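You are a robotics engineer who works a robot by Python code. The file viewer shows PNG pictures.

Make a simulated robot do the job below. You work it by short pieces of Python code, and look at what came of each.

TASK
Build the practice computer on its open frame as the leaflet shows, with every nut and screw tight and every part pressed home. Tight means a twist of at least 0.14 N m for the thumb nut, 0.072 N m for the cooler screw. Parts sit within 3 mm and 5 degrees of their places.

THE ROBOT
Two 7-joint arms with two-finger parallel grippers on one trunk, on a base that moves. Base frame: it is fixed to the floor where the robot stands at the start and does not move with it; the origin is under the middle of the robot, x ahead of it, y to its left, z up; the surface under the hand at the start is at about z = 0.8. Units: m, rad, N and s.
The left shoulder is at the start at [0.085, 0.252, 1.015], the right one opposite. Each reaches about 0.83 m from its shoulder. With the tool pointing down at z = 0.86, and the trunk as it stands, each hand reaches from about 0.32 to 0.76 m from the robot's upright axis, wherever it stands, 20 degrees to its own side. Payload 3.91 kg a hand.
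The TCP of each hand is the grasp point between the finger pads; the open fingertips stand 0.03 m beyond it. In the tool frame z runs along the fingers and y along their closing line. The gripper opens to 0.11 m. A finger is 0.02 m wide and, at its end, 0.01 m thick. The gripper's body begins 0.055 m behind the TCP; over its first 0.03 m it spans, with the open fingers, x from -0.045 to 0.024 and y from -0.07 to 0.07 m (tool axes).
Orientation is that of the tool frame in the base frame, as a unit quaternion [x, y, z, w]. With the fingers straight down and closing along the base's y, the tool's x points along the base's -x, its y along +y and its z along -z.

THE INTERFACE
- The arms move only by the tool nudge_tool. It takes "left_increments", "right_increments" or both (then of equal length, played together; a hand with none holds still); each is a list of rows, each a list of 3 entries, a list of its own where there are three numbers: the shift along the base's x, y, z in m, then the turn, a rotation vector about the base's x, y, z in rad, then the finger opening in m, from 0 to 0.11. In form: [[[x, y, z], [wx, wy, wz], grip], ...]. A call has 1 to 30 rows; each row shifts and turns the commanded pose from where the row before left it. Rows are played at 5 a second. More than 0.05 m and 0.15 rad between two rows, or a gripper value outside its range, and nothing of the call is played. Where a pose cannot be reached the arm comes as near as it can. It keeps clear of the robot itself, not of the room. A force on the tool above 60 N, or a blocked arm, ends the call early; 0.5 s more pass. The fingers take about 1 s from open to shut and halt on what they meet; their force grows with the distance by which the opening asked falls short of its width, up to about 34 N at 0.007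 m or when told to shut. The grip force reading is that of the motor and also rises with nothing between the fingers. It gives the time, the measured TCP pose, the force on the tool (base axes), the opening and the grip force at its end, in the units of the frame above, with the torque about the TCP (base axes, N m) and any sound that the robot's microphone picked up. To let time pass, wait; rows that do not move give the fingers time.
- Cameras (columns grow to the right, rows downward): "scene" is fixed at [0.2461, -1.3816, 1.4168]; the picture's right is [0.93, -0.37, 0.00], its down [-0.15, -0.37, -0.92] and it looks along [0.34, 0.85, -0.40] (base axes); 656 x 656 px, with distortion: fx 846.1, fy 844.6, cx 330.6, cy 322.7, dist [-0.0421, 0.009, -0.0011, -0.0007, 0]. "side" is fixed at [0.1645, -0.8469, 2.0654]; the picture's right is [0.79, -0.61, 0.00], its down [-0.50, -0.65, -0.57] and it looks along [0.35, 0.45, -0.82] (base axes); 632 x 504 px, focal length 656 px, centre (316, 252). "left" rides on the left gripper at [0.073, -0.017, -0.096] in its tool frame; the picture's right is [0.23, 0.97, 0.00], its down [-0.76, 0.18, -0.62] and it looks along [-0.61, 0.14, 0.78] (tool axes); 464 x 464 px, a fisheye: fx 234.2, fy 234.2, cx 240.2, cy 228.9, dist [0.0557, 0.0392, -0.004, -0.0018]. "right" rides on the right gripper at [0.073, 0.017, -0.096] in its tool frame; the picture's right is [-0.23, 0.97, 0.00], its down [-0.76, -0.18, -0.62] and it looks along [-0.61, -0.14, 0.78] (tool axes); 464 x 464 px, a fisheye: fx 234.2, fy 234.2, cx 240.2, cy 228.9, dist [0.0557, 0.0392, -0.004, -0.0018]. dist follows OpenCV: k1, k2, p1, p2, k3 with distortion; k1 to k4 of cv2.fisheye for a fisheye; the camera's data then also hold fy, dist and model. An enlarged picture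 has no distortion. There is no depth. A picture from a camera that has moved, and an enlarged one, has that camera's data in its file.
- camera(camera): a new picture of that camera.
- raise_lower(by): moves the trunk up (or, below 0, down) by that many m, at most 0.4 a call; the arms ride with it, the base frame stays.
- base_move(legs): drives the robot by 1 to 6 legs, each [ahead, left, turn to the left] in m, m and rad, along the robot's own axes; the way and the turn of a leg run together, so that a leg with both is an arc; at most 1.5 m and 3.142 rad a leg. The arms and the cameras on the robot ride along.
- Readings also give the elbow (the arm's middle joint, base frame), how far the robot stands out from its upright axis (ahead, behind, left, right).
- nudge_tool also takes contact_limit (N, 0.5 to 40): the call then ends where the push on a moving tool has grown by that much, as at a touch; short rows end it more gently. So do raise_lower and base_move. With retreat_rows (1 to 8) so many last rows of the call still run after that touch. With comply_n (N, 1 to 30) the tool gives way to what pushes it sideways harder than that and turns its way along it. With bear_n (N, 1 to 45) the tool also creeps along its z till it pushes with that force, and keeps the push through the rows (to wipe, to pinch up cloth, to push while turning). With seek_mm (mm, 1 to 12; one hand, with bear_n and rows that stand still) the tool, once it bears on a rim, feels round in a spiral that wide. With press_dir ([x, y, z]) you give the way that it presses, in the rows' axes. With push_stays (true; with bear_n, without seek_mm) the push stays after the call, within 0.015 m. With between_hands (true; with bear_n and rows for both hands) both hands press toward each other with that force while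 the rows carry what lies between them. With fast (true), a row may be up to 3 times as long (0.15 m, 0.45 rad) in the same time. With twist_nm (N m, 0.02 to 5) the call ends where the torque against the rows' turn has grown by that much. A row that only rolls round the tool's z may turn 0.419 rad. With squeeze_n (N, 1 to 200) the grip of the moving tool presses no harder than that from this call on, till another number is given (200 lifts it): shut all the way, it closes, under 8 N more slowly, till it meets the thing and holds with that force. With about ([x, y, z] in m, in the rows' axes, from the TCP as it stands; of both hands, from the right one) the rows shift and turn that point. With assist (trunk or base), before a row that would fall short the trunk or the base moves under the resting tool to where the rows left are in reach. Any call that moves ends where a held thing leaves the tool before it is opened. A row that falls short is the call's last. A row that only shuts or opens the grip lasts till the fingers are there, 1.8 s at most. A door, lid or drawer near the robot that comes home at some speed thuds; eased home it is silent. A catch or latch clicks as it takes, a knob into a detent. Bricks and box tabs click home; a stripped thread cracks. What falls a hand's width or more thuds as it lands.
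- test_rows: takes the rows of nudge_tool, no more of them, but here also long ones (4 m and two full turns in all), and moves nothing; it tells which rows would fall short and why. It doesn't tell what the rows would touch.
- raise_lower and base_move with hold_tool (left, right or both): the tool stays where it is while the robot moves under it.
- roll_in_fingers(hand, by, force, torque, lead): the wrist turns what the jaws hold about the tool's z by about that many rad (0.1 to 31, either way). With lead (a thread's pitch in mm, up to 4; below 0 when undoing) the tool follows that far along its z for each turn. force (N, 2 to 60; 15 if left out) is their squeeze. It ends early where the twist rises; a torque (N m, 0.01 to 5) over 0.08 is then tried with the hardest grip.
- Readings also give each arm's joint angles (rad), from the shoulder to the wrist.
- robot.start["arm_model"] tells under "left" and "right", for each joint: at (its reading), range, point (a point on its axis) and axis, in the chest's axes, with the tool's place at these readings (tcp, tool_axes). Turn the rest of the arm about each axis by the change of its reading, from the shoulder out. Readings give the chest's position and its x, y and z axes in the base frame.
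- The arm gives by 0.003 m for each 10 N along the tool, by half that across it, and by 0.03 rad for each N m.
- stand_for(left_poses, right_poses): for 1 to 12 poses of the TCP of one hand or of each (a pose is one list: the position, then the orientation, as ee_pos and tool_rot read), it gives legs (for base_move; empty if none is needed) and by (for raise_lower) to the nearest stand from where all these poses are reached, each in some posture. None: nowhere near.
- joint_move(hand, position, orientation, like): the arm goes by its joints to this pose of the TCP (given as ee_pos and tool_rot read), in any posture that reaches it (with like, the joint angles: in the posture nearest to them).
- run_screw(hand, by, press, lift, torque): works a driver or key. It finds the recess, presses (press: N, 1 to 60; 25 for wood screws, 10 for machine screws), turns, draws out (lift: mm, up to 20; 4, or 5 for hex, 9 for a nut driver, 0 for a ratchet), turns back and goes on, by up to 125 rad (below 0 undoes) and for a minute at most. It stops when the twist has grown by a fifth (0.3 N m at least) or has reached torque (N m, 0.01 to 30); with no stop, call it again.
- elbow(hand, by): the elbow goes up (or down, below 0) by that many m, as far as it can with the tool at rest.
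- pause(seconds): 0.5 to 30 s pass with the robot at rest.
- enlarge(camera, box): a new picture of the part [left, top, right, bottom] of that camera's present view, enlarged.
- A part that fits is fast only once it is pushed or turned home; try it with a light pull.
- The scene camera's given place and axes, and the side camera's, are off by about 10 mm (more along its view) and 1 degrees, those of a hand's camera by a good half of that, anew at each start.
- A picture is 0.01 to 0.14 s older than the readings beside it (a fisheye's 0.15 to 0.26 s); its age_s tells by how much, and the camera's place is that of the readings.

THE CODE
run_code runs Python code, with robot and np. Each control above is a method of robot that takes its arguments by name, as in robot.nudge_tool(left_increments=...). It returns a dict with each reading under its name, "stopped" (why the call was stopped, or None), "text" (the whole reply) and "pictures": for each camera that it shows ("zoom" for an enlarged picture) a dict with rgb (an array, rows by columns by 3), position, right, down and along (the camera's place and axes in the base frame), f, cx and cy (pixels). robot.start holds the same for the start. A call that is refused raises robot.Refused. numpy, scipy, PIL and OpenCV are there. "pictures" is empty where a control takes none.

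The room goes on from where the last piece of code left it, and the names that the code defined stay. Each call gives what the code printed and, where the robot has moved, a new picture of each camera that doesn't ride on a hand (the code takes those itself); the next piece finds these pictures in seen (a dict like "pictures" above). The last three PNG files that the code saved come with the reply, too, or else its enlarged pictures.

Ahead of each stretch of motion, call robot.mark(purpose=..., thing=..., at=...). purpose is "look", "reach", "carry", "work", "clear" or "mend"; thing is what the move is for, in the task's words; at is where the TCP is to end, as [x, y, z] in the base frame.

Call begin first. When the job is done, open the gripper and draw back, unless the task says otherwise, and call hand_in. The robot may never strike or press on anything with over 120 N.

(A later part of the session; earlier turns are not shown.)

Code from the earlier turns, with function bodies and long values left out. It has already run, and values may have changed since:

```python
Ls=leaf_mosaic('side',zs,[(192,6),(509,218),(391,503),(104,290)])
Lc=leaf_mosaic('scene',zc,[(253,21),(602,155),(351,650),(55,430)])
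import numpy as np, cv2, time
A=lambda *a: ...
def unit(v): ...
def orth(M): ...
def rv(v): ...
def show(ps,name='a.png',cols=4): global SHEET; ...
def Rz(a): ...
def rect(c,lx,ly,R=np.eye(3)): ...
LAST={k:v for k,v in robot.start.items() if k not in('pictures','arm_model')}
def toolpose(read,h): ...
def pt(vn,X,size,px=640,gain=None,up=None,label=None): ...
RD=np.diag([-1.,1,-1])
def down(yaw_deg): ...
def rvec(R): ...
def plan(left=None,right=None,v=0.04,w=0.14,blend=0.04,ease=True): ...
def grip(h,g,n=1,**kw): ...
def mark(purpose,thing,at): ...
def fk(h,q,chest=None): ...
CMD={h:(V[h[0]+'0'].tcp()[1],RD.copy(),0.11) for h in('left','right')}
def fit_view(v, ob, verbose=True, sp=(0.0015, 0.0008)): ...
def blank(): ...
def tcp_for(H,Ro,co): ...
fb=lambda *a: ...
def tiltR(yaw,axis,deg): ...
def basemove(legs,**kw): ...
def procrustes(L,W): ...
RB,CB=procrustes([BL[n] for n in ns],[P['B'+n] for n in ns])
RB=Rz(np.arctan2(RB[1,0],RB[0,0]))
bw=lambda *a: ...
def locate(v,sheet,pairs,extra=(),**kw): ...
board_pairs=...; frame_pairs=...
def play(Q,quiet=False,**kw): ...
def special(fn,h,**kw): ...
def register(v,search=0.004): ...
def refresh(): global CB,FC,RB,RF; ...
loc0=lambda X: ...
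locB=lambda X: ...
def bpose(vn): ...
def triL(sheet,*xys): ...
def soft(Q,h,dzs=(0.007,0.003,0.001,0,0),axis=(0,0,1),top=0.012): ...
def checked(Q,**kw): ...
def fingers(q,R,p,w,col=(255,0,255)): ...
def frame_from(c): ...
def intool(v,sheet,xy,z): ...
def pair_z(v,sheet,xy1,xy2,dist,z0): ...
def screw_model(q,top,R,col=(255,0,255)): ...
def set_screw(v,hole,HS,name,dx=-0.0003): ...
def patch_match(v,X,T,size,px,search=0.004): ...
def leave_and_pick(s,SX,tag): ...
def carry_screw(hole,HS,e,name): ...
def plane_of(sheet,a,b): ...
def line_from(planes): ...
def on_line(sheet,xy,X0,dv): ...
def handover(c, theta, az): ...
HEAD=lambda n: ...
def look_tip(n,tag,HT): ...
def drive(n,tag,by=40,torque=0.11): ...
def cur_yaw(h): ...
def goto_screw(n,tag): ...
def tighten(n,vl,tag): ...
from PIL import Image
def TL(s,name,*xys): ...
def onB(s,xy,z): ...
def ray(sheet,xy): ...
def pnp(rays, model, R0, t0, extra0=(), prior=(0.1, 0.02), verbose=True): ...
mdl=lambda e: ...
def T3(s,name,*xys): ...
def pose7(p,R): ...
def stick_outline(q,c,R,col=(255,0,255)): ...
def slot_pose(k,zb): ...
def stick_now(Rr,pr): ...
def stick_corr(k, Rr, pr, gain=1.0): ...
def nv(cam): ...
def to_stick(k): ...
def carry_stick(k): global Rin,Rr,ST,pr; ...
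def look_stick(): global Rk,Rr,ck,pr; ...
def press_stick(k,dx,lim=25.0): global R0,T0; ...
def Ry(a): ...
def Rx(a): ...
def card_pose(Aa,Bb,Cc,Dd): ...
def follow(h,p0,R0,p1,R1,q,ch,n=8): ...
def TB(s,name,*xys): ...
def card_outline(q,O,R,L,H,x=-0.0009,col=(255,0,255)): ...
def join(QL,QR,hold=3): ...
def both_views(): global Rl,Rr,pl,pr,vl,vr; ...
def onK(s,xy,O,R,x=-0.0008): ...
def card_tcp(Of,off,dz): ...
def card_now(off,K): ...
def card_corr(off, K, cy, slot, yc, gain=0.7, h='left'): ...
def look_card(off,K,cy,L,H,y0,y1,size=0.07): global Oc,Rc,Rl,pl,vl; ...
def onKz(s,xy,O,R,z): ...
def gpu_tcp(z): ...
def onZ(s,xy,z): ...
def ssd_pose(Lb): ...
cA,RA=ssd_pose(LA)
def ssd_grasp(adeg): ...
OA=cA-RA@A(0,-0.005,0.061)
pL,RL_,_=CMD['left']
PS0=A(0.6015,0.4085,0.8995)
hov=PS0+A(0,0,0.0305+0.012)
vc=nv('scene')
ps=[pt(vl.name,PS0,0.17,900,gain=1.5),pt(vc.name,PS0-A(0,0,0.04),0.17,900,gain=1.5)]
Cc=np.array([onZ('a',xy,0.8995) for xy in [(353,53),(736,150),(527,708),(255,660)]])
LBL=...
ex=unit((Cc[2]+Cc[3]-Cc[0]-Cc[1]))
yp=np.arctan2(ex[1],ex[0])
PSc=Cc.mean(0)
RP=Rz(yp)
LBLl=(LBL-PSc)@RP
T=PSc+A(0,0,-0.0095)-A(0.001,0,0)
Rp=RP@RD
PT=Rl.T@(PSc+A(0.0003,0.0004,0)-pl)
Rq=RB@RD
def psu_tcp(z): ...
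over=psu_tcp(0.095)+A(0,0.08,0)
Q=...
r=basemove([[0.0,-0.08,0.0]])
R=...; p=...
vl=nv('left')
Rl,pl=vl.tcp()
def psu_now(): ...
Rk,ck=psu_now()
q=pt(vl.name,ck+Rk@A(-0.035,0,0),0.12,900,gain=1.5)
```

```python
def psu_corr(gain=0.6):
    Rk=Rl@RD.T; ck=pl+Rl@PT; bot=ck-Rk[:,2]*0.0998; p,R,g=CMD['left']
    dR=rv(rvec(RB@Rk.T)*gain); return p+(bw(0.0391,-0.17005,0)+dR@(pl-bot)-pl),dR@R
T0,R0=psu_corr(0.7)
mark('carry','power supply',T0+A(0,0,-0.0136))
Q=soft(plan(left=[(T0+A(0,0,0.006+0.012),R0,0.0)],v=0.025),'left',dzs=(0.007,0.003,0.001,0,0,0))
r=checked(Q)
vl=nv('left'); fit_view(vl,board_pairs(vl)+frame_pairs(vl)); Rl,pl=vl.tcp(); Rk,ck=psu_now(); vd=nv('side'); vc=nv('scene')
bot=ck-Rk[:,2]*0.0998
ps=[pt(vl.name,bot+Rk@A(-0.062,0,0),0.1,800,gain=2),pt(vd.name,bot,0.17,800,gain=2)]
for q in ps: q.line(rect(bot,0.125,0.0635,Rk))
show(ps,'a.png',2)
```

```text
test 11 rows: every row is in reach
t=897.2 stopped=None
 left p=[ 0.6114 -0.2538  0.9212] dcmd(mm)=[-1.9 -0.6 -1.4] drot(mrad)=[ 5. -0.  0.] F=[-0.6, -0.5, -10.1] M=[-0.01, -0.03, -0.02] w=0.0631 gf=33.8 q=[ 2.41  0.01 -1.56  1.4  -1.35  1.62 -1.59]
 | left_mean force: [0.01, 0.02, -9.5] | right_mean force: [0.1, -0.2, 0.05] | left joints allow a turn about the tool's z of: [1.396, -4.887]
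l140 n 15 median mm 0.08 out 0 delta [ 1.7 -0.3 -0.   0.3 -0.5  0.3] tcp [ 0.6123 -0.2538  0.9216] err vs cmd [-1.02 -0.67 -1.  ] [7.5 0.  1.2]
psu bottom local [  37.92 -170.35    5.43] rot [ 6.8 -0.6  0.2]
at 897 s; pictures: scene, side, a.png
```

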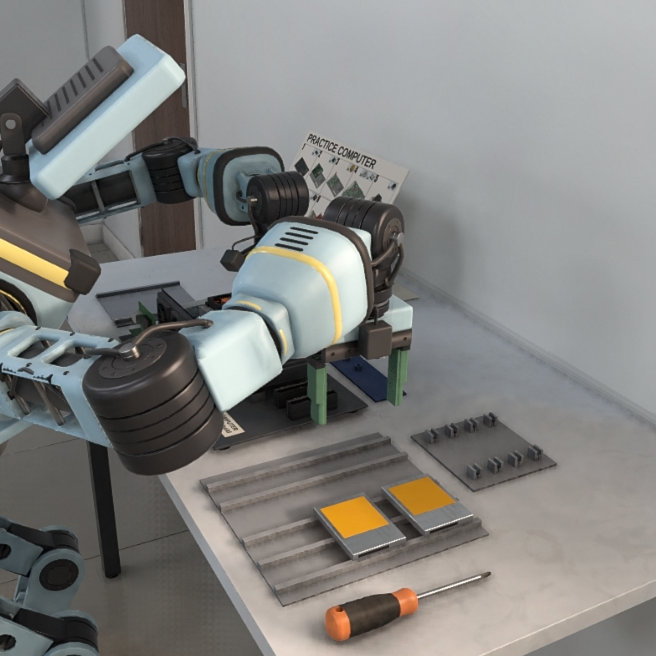

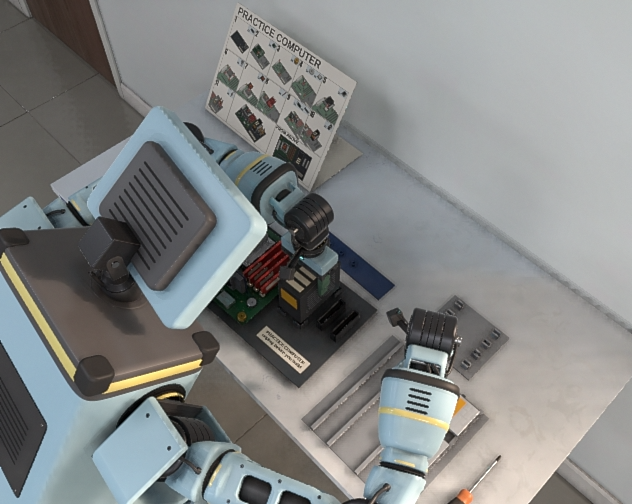

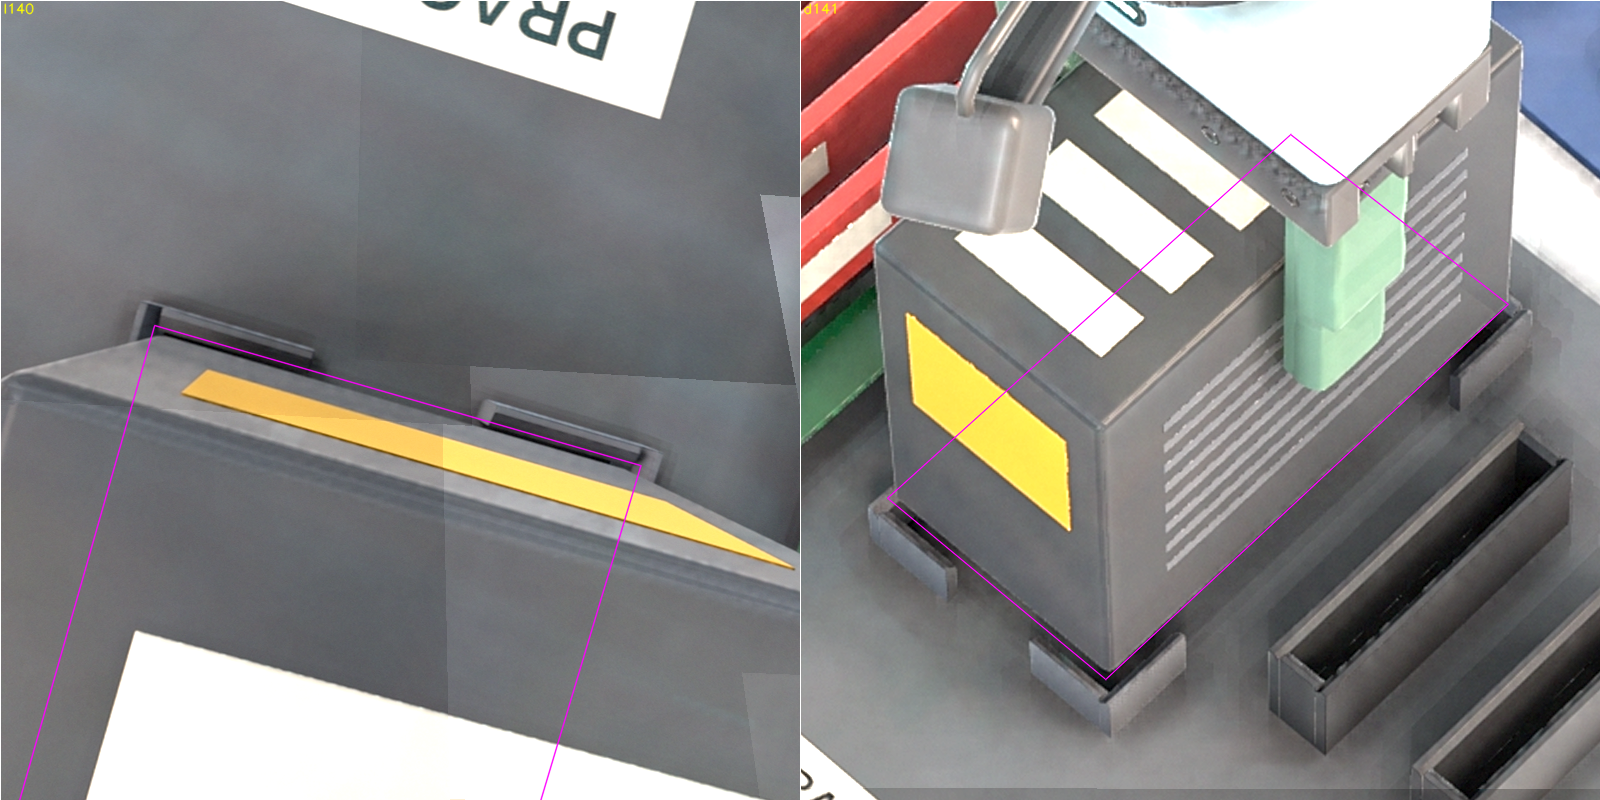

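```python
T0,R0=psu_corr(0.6); T0=T0+RB@A(-0.0003,0,0)
mark('work','power supply',T0+A(0,0,-0.0136))
zs=[0.004,0.002]+list(np.arange(0.0,-0.0281,-0.0025))
r=play({'left':[(T0+A(0,0,z),R0,0.0) for z in zs]},contact_limit=24.0)
vl=nv('left'); fit_view(vl,board_pairs(vl)+frame_pairs(vl)); Rl,pl=vl.tcp(); Rk,ck=psu_now(); vd=nv('side'); vc=nv('scene')
bot=ck-Rk[:,2]*0.0998
ps=[pt(vl.name,bot+Rk@A(-0.062,0,0),0.1,800,gain=2),pt(vd.name,bot,0.17,800,gain=2)]
for q in ps: q.line(rect(bot,0.124,0.0635,Rk)); q.dots([ck+Rk@(x-A(0.0003,0.0004,0)) for x in LBLl])
show(ps,'a.png',2)
```

```text
t=900.6 stopped=stopped in row 14 (left hand): the force on the tool changed by as much as was asked; the commanded pose now lies on the row's line, as far along as the tool got
 left p=[ 0.6131 -0.2534  0.9037] dcmd(mm)=[-1.  -1.  -0.3] drot(mrad)=[5. 2. 1.] F=[-4.3, 0.0, -4.3] M=[-0.01, 0.06, 0.04] w=0.0631 gf=34.6 q=[ 2.37  0.02 -1.58  1.41 -1.38  1.6  -1.59]
 | left joints allow a turn about the tool's z of: [1.396, -4.887] | stopped in row 14 (left hand): the force on the tool changed by as much as was asked; the commanded pose now lies on the row's line, as far along as the tool got
l143 n 12 median mm 0.05 out 0 delta [ 0.7  0.2 -0.3 -0.1 -0.2 -0.2] tcp [ 0.6134 -0.2532  0.9032] err vs cmd [-0.76 -0.85 -0.75] [5.9 1.9 1.5]
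psu bottom local [  38.84 -170.39  -12.93] rot [1.5 1.9 0.4]
at 901 s; pictures: scene, side, a.png
```

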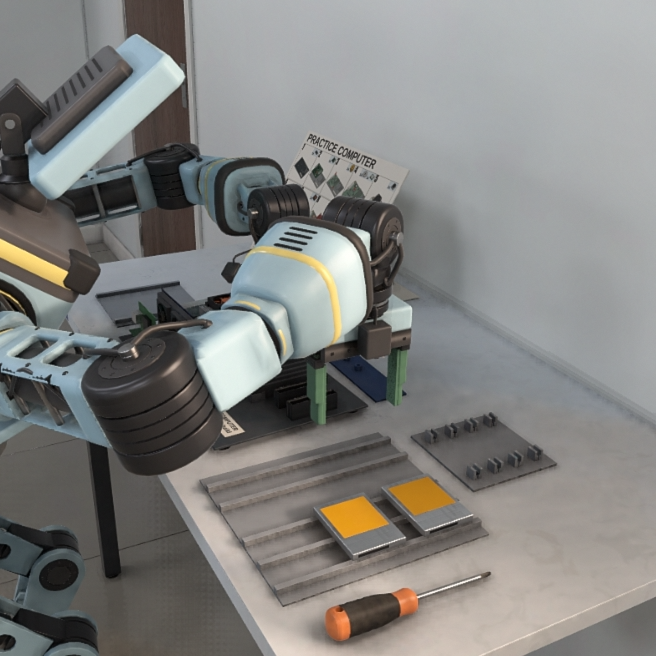

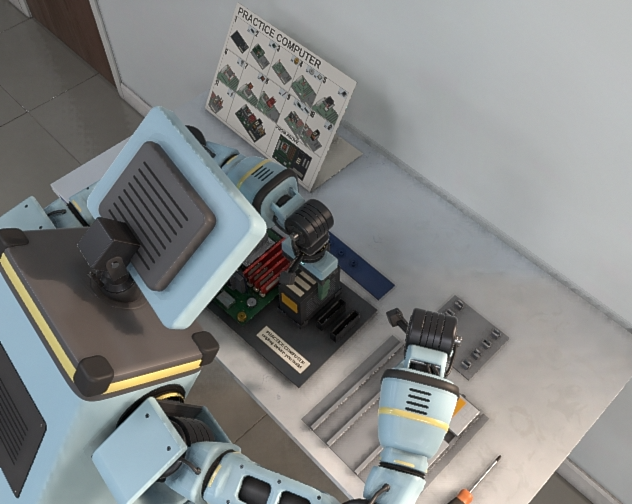

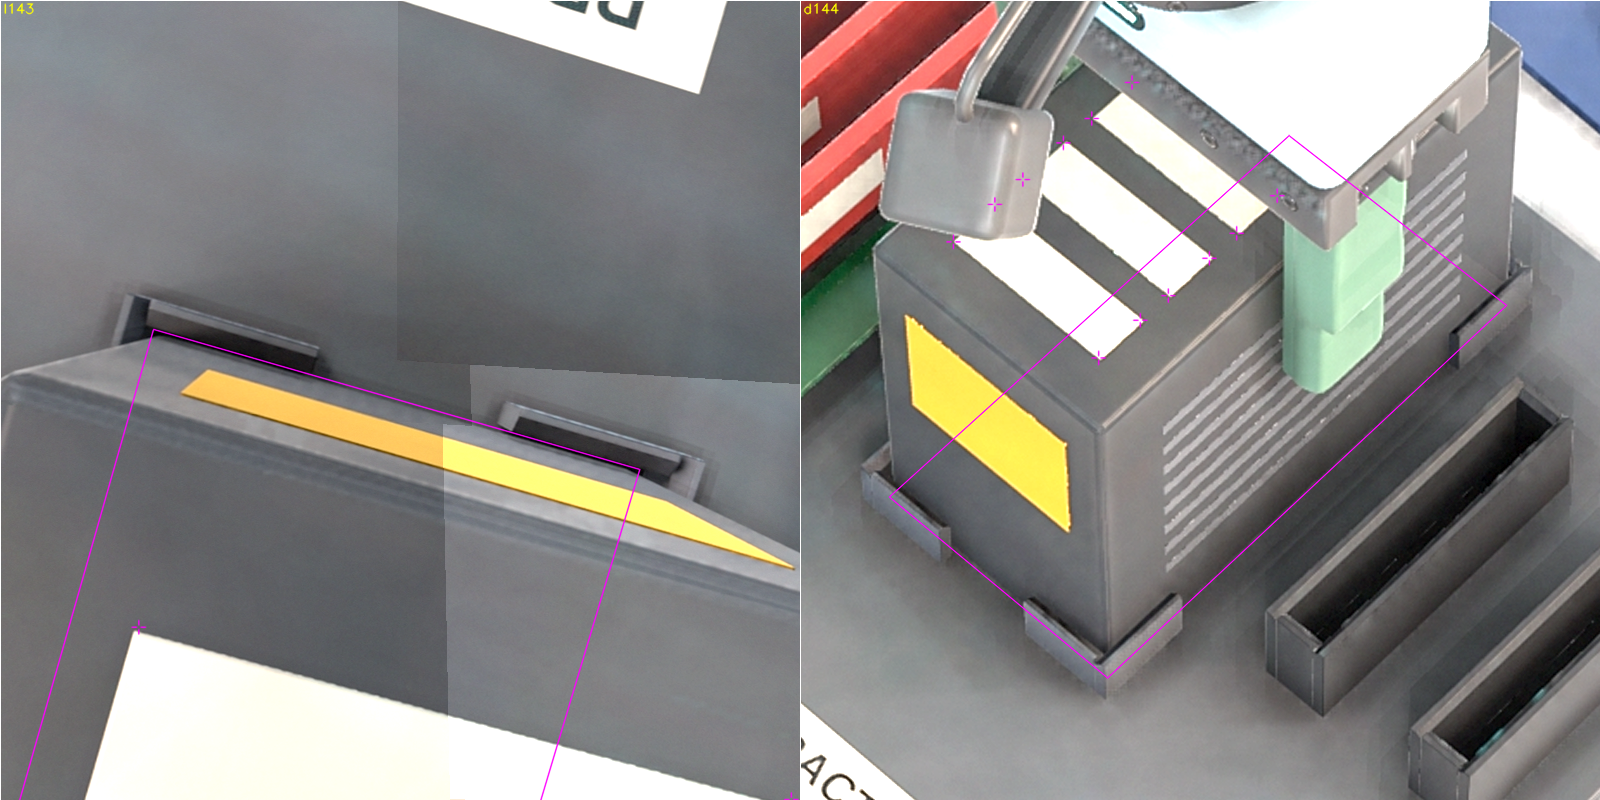

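```python
print(type(Ls),getattr(Ls,'shape',None),type(Lc),getattr(Lc,'shape',None))
im=Ls if isinstance(Ls,np.ndarray) else np.array(Ls)
Image.fromarray(im).save('a.png')
im=Lc if isinstance(Lc,np.ndarray) else np.array(Lc)
Image.fromarray(im).save('b.png')
```

```text
<class 'numpy.ndarray'> (1188, 1680, 3) <class 'numpy.ndarray'> (1188, 1680, 3)
at 901 s; pictures: a.png, b.png
```

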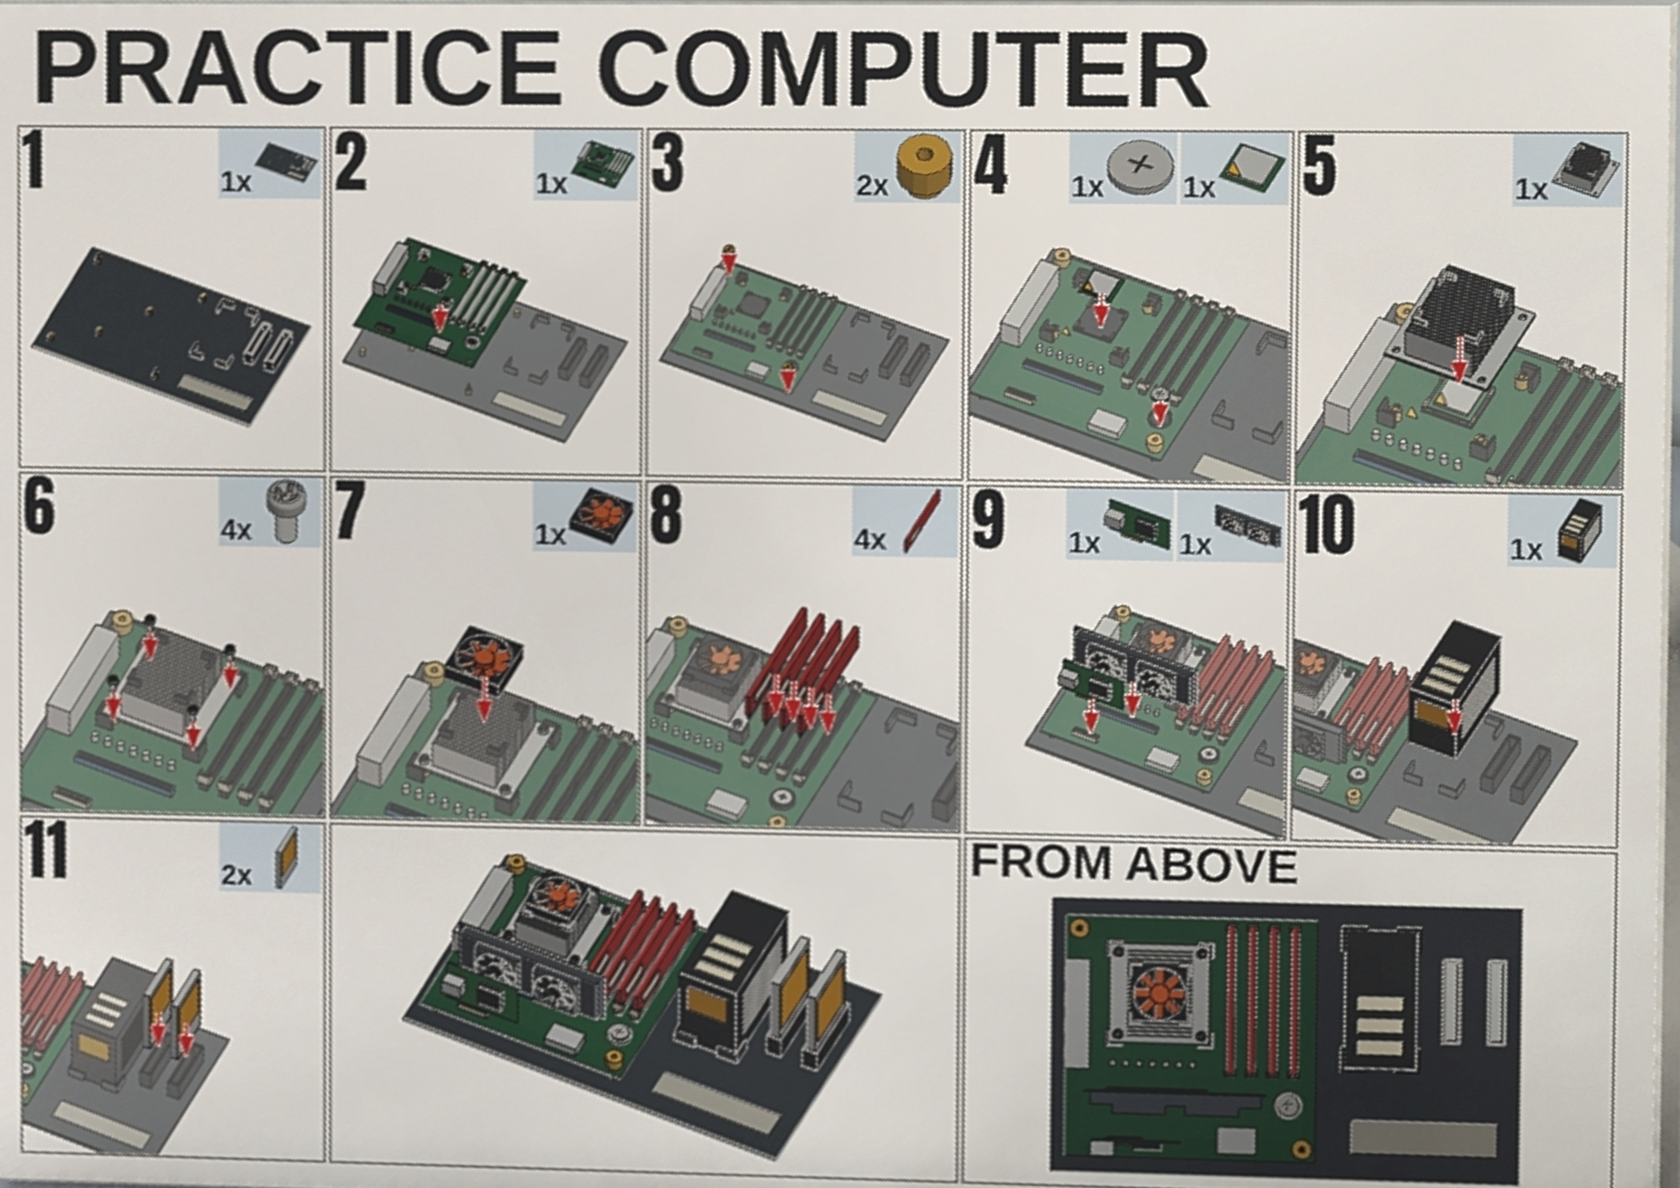

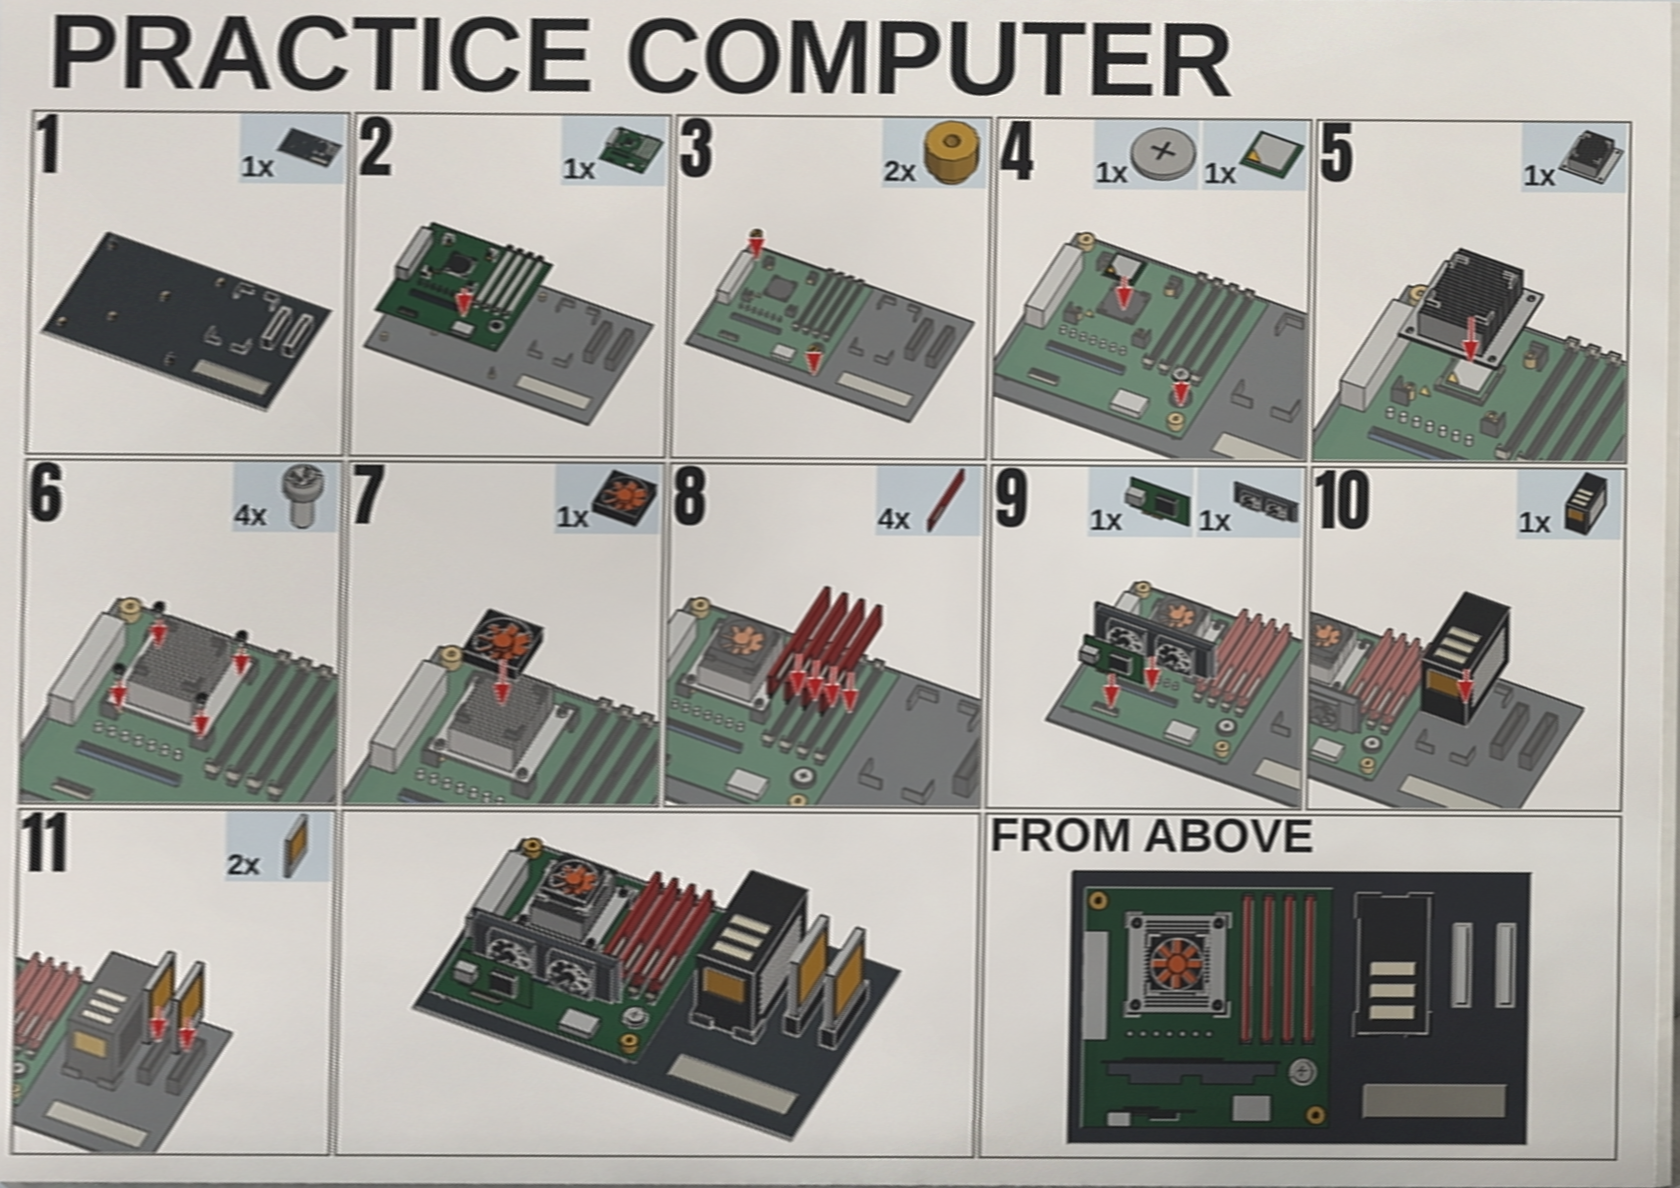

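```python
p,R,_=CMD['left']
p=p+RB@A(-0.0005,0,0)
mark('work','power supply',p-A(0,0,0.001))
r=play({'left':[(p+A(0,0,z),R,0.0) for z in np.arange(-0.003,-0.0301,-0.003)]},contact_limit=38.0)
print(r['text'][-250:])
vl=nv('left'); fit_view(vl,board_pairs(vl)+frame_pairs(vl)); Rl,pl=vl.tcp(); Rk,ck=psu_now(); vd=nv('side'); vc=nv('scene')
bot=ck-Rk[:,2]*0.0998
ps=[pt(vl.name,ck+Rk@A(-0.035,0,0),0.12,800,gain=1.5),pt(vd.name,bot,0.17,800,gain=2)]
for q in ps: q.line(rect(bot,0.124,0.0635,Rk)); q.dots([ck+Rk@(x-A(0.0003,0.0004,0)) for x in LBLl])
show(ps,'a.png',2)
```

```text
t=902.8 stopped=stopped in row 8 (left hand): the force on the tool changed by as much as was asked; the commanded pose now lies on the row's line, as far along as the tool got
 left p=[ 0.613  -0.2534  0.9035] dcmd(mm)=[-1.1 -1.  -0.3] drot(mrad)=[ 5. -0.  1.] F=[-3.6, 1.4, -5.2] M=[0.04, 0.0, 0.04] w=0.0631 gf=34.1 q=[ 2.37  0.02 -1.58  1.41 -1.38  1.6  -1.59]
 | left joints allow a turn about the tool's z of: [1.396, -4.887] | stopped in row 8 (left hand): the force on the tool changed by as much as was asked; the commanded pose now lies on the row's line, as far along as the tool got
]
chest axes: [[0.8202, 0.0, -0.5721], [-0.0001, 1.0, -0.0001], [0.5721, 0.0001, 0.8202]]
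stopped in row 8 (left hand): the force on the tool changed by as much as was asked; the commanded pose now lies on the row's line, as far along as the tool got
l146 n 13 median mm 0.04 out 0 delta [ 1.   0.2 -0.  -0.1 -0.3 -0.1] tcp [ 0.6132 -0.2534  0.9033] err vs cmd [-0.86 -1.02 -0.54] [ 5.7 -0.2  1.6]
psu bottom local [  38.87 -170.58  -12.87] rot [ 1.  -0.2  0.5]
at 903 s; pictures: scene, side, a.png
```

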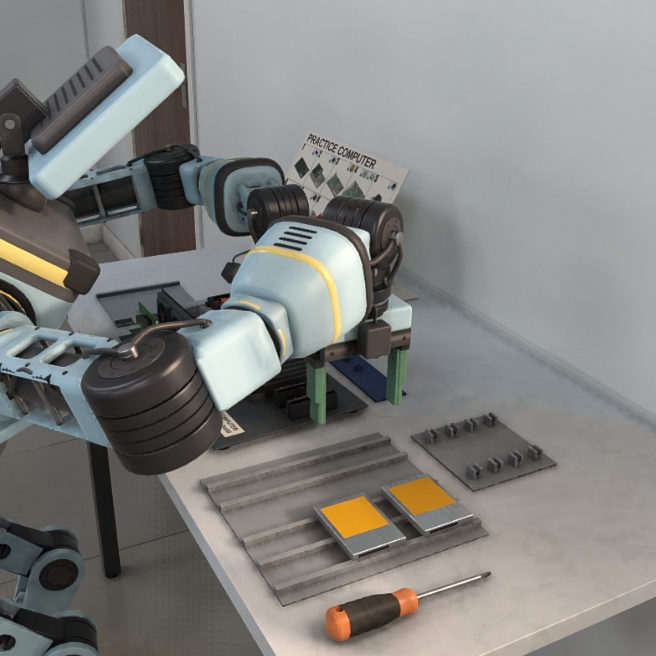

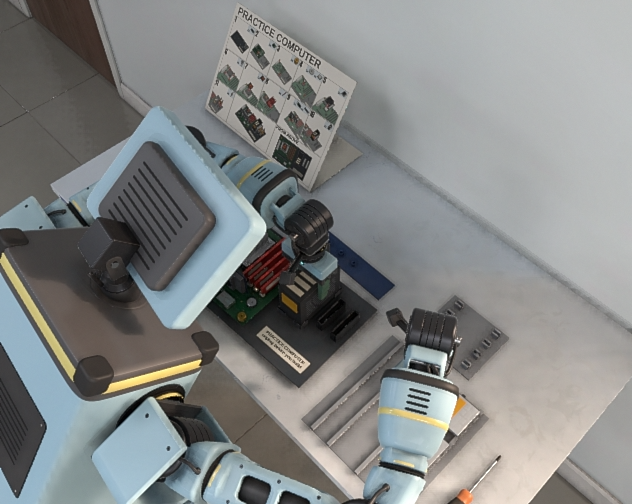

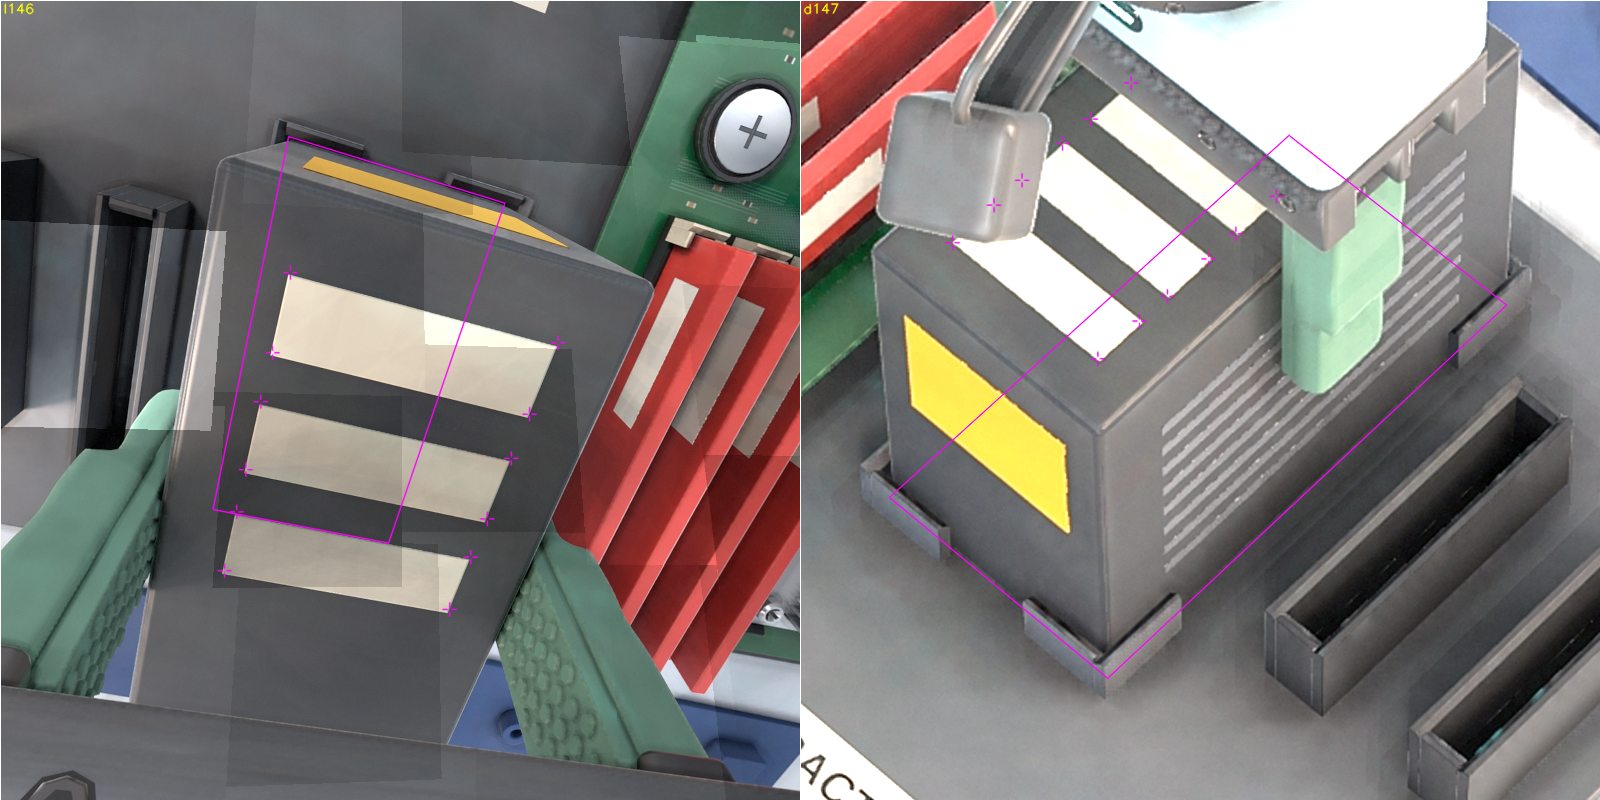

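```python
p,R,_=CMD['left']
REST_L=A(0.53,0.07,1.03)
mark('clear','power supply',REST_L)
grip('left',0.08)
r=checked(plan(left=[(p+A(0,0,0.045),R,0.08),(p+A(0,0.01,0.09),R,0.08),(REST_L,R,0.08)],v=0.045,blend=0.025))
SOFF,SK=ssd_grasp(55)
Ta,Ra=OA+RA@SOFF,RA@SK
print(Ta,np.round(Ra,2),'camera',Ta+Ra@A(0.073,0.017,-0.096))
mark('reach','drive',Ta)
Q=soft(plan(right=[(Ta+A(0,0,0.025+0.012),Ra,0.088)],v=0.035,w=0.12),'right')
r=checked(Q)
vr=nv('right'); Rr,pr=vr.tcp(); print(pr-CMD['right'][0],rvec(Rr@Ra.T)); vc=nv('scene')
def ssd_outline(q,O,R):
    q.line([O+R@A(x,-0.005,z) for x,z in [(-0.035,0),(0.035,0),(0.035,0.1),(-0.035,0.1)]])
    q.dots([O+R@A(x,-0.005,0.061+z) for x in (-0.03,0.03) for z in (-0.0309,0.0309)],col=(0,255,255))
ps=[pt(vr.name,OA+RA@A(0,0,0.07),0.14,800),pt(vc.name,OA+RA@A(0,-0.02,0.08),0.22,800)]
for q in ps: ssd_outline(q,OA,RA)
show(ps,'a.png',2)
```

```text
t=903.8 stopped=None
 left p=[ 0.6135 -0.2534  0.9041] dcmd(mm)=[-0.6 -1.   0.3] drot(mrad)=[ 3. -2.  3.] F=[0.0, 0.5, 0.5] M=[0.01, -0.05, -0.01] w=0.0802 gf=0.0 q=[ 2.37  0.02 -1.57  1.41 -1.38  1.6  -1.59]
 | left_mean force: [-0.45, 0.25, -1.9] | right_mean force: [-0.15, 0.09, -0.07] | left joints allow a turn about the tool's z of: [1.396, -4.887]
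test 11 rows: every row is in reach
t=906.4 stopped=None
 left p=[0.5299 0.0692 1.0263] dcmd(mm)=[-0.1 -0.8 -3.7] drot(mrad)=[ 1. -3.  1.] F=[0.0, 0.1, -0.7] M=[0.03, -0.02, 0.02] w=0.0802 gf=0.0 q=[ 2.52  0.96 -1.32  2.05 -1.12  1.93 -1.78]
 | left joints allow a turn about the tool's z of: [1.222, -4.887]
[ 0.5821 -0.5937  0.8375] [[-0.09  0.99  0.06]
 [ 0.81  0.1  -0.57]
 [-0.57  0.   -0.82]] camera [ 0.587  -0.4777  0.8742]
test 12 rows: every row is in reach
t=908.8 stopped=None
 right p=[ 0.5808 -0.5928  0.8619] dcmd(mm)=[-1.3  0.9 -0.6] drot(mrad)=[-0.  1. -3.] F=[-0.8, 0.7, -0.2] M=[0.0, 0.03, 0.02] w=0.0881 gf=0.1 q=[ 2.5   1.1  -1.94  2.1   1.26 -1.89  2.41]
 | right joints allow a turn about the tool's z of: [0.524, -5.411]
[-0.0011  0.0008  0.    ] [ 0.0002  0.0001 -0.003 ]
at 909 s; pictures: scene, side, a.png
```

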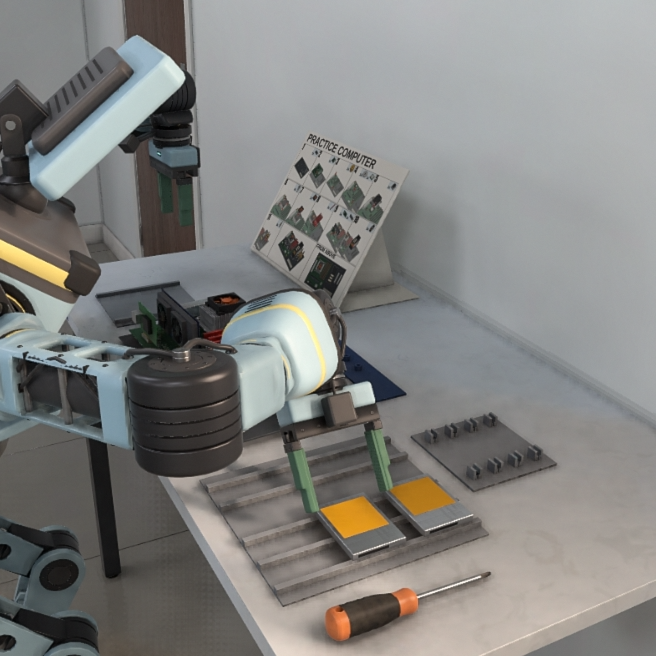

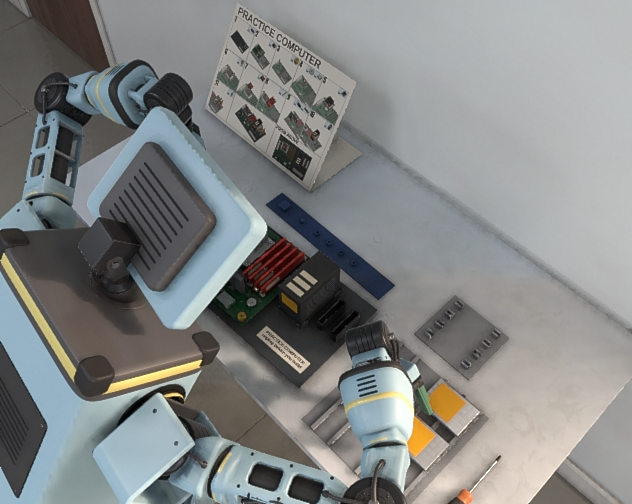

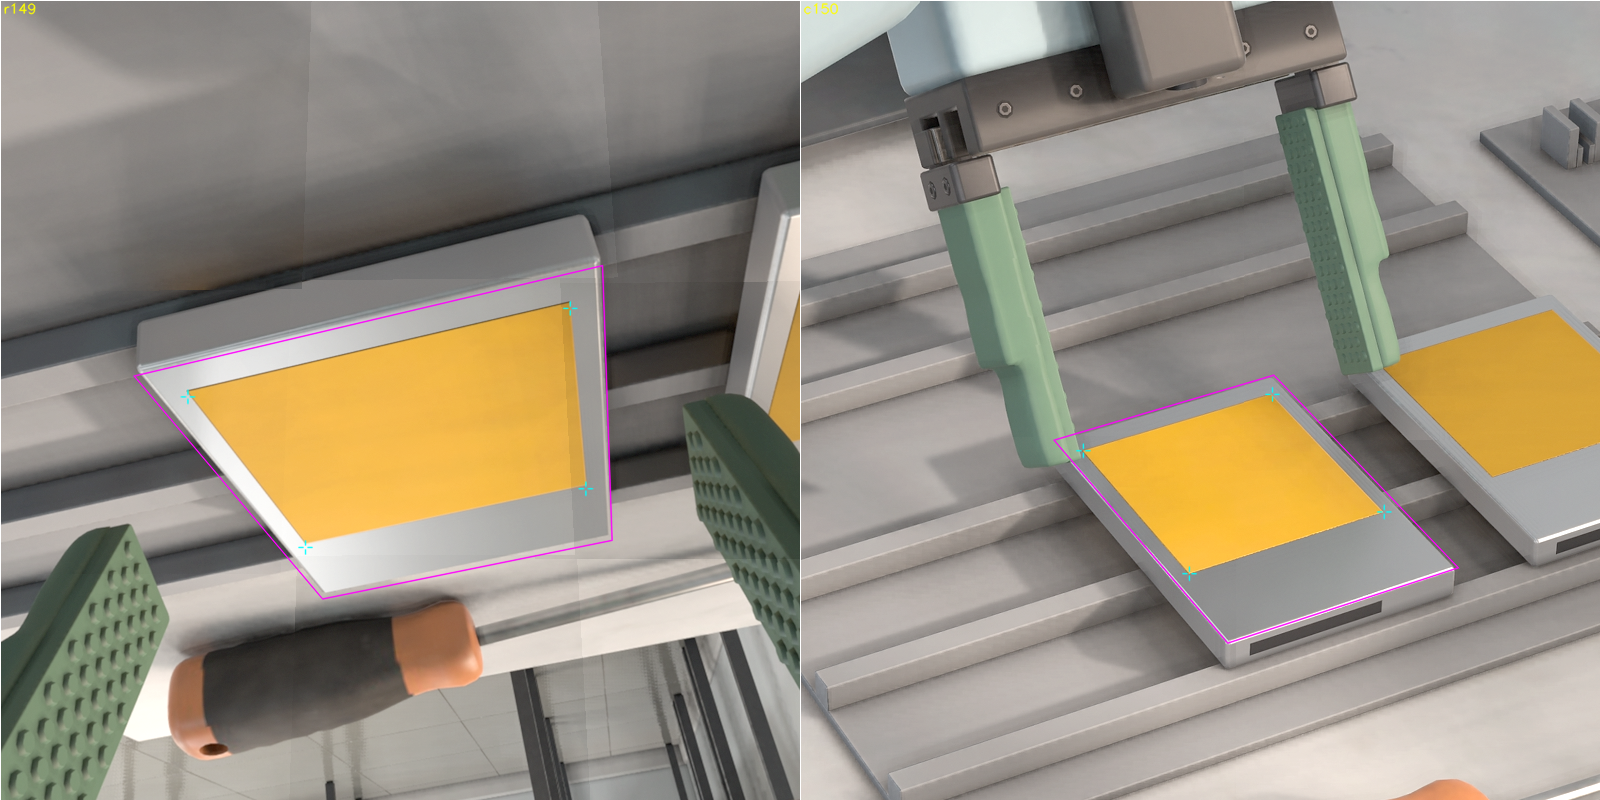

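```python
T=Ta+A(0.001,0.0,-0.0003)
Q=soft(plan(right=[(T+A(0,0,0.012),Ra,0.081)],v=0.02),'right',dzs=(0.006,0.002,0,0))
r=play(Q)
r=grip('right',0.0,squeeze_n=200)
vr=nv('right'); Rr,pr=vr.tcp(); print(pr-Ta,rvec(Rr@Ra.T)); vc=nv('scene')
ps=[pt(vr.name,OA+RA@A(0,0,0.07),0.12,900),pt(vc.name,OA+RA@A(0,0,0.06),0.14,900)]
for q in ps: ssd_outline(q,OA,RA)
show(ps,'a.png',2)
```

```text
t=909.9 stopped=None
 right p=[ 0.5845 -0.5961  0.8382] dcmd(mm)=[ 1.4 -2.4  1. ] drot(mrad)=[-0.  1. -3.] F=[0.1, -0.4, 0.4] M=[0.06, 0.0, -0.01] w=0.0814 gf=0.0 q=[ 2.45  1.09 -1.96  2.09  1.21 -1.85  2.42]
 | right joints allow a turn about the tool's z of: [0.524, -5.411]
t=911.0 stopped=None
 right p=[ 0.5844 -0.5961  0.8383] dcmd(mm)=[ 1.3 -2.4  1.1] drot(mrad)=[-0.  1. -3.] F=[0.3, 0.1, 0.4] M=[0.02, -0.03, 0.03] w=0.0690 gf=33.7 q=[ 2.45  1.09 -1.96  2.09  1.21 -1.85  2.42]
 | left_mean force: [-0.06, -0.18, 0.02] | right_mean force: [0.3, -0.17, 0.05] | right joints allow a turn about the tool's z of: [0.524, -5.411]
[ 0.0017 -0.001   0.0006] [ 0.0003  0.0003 -0.0015]
at 911 s; pictures: scene, side, a.png
```

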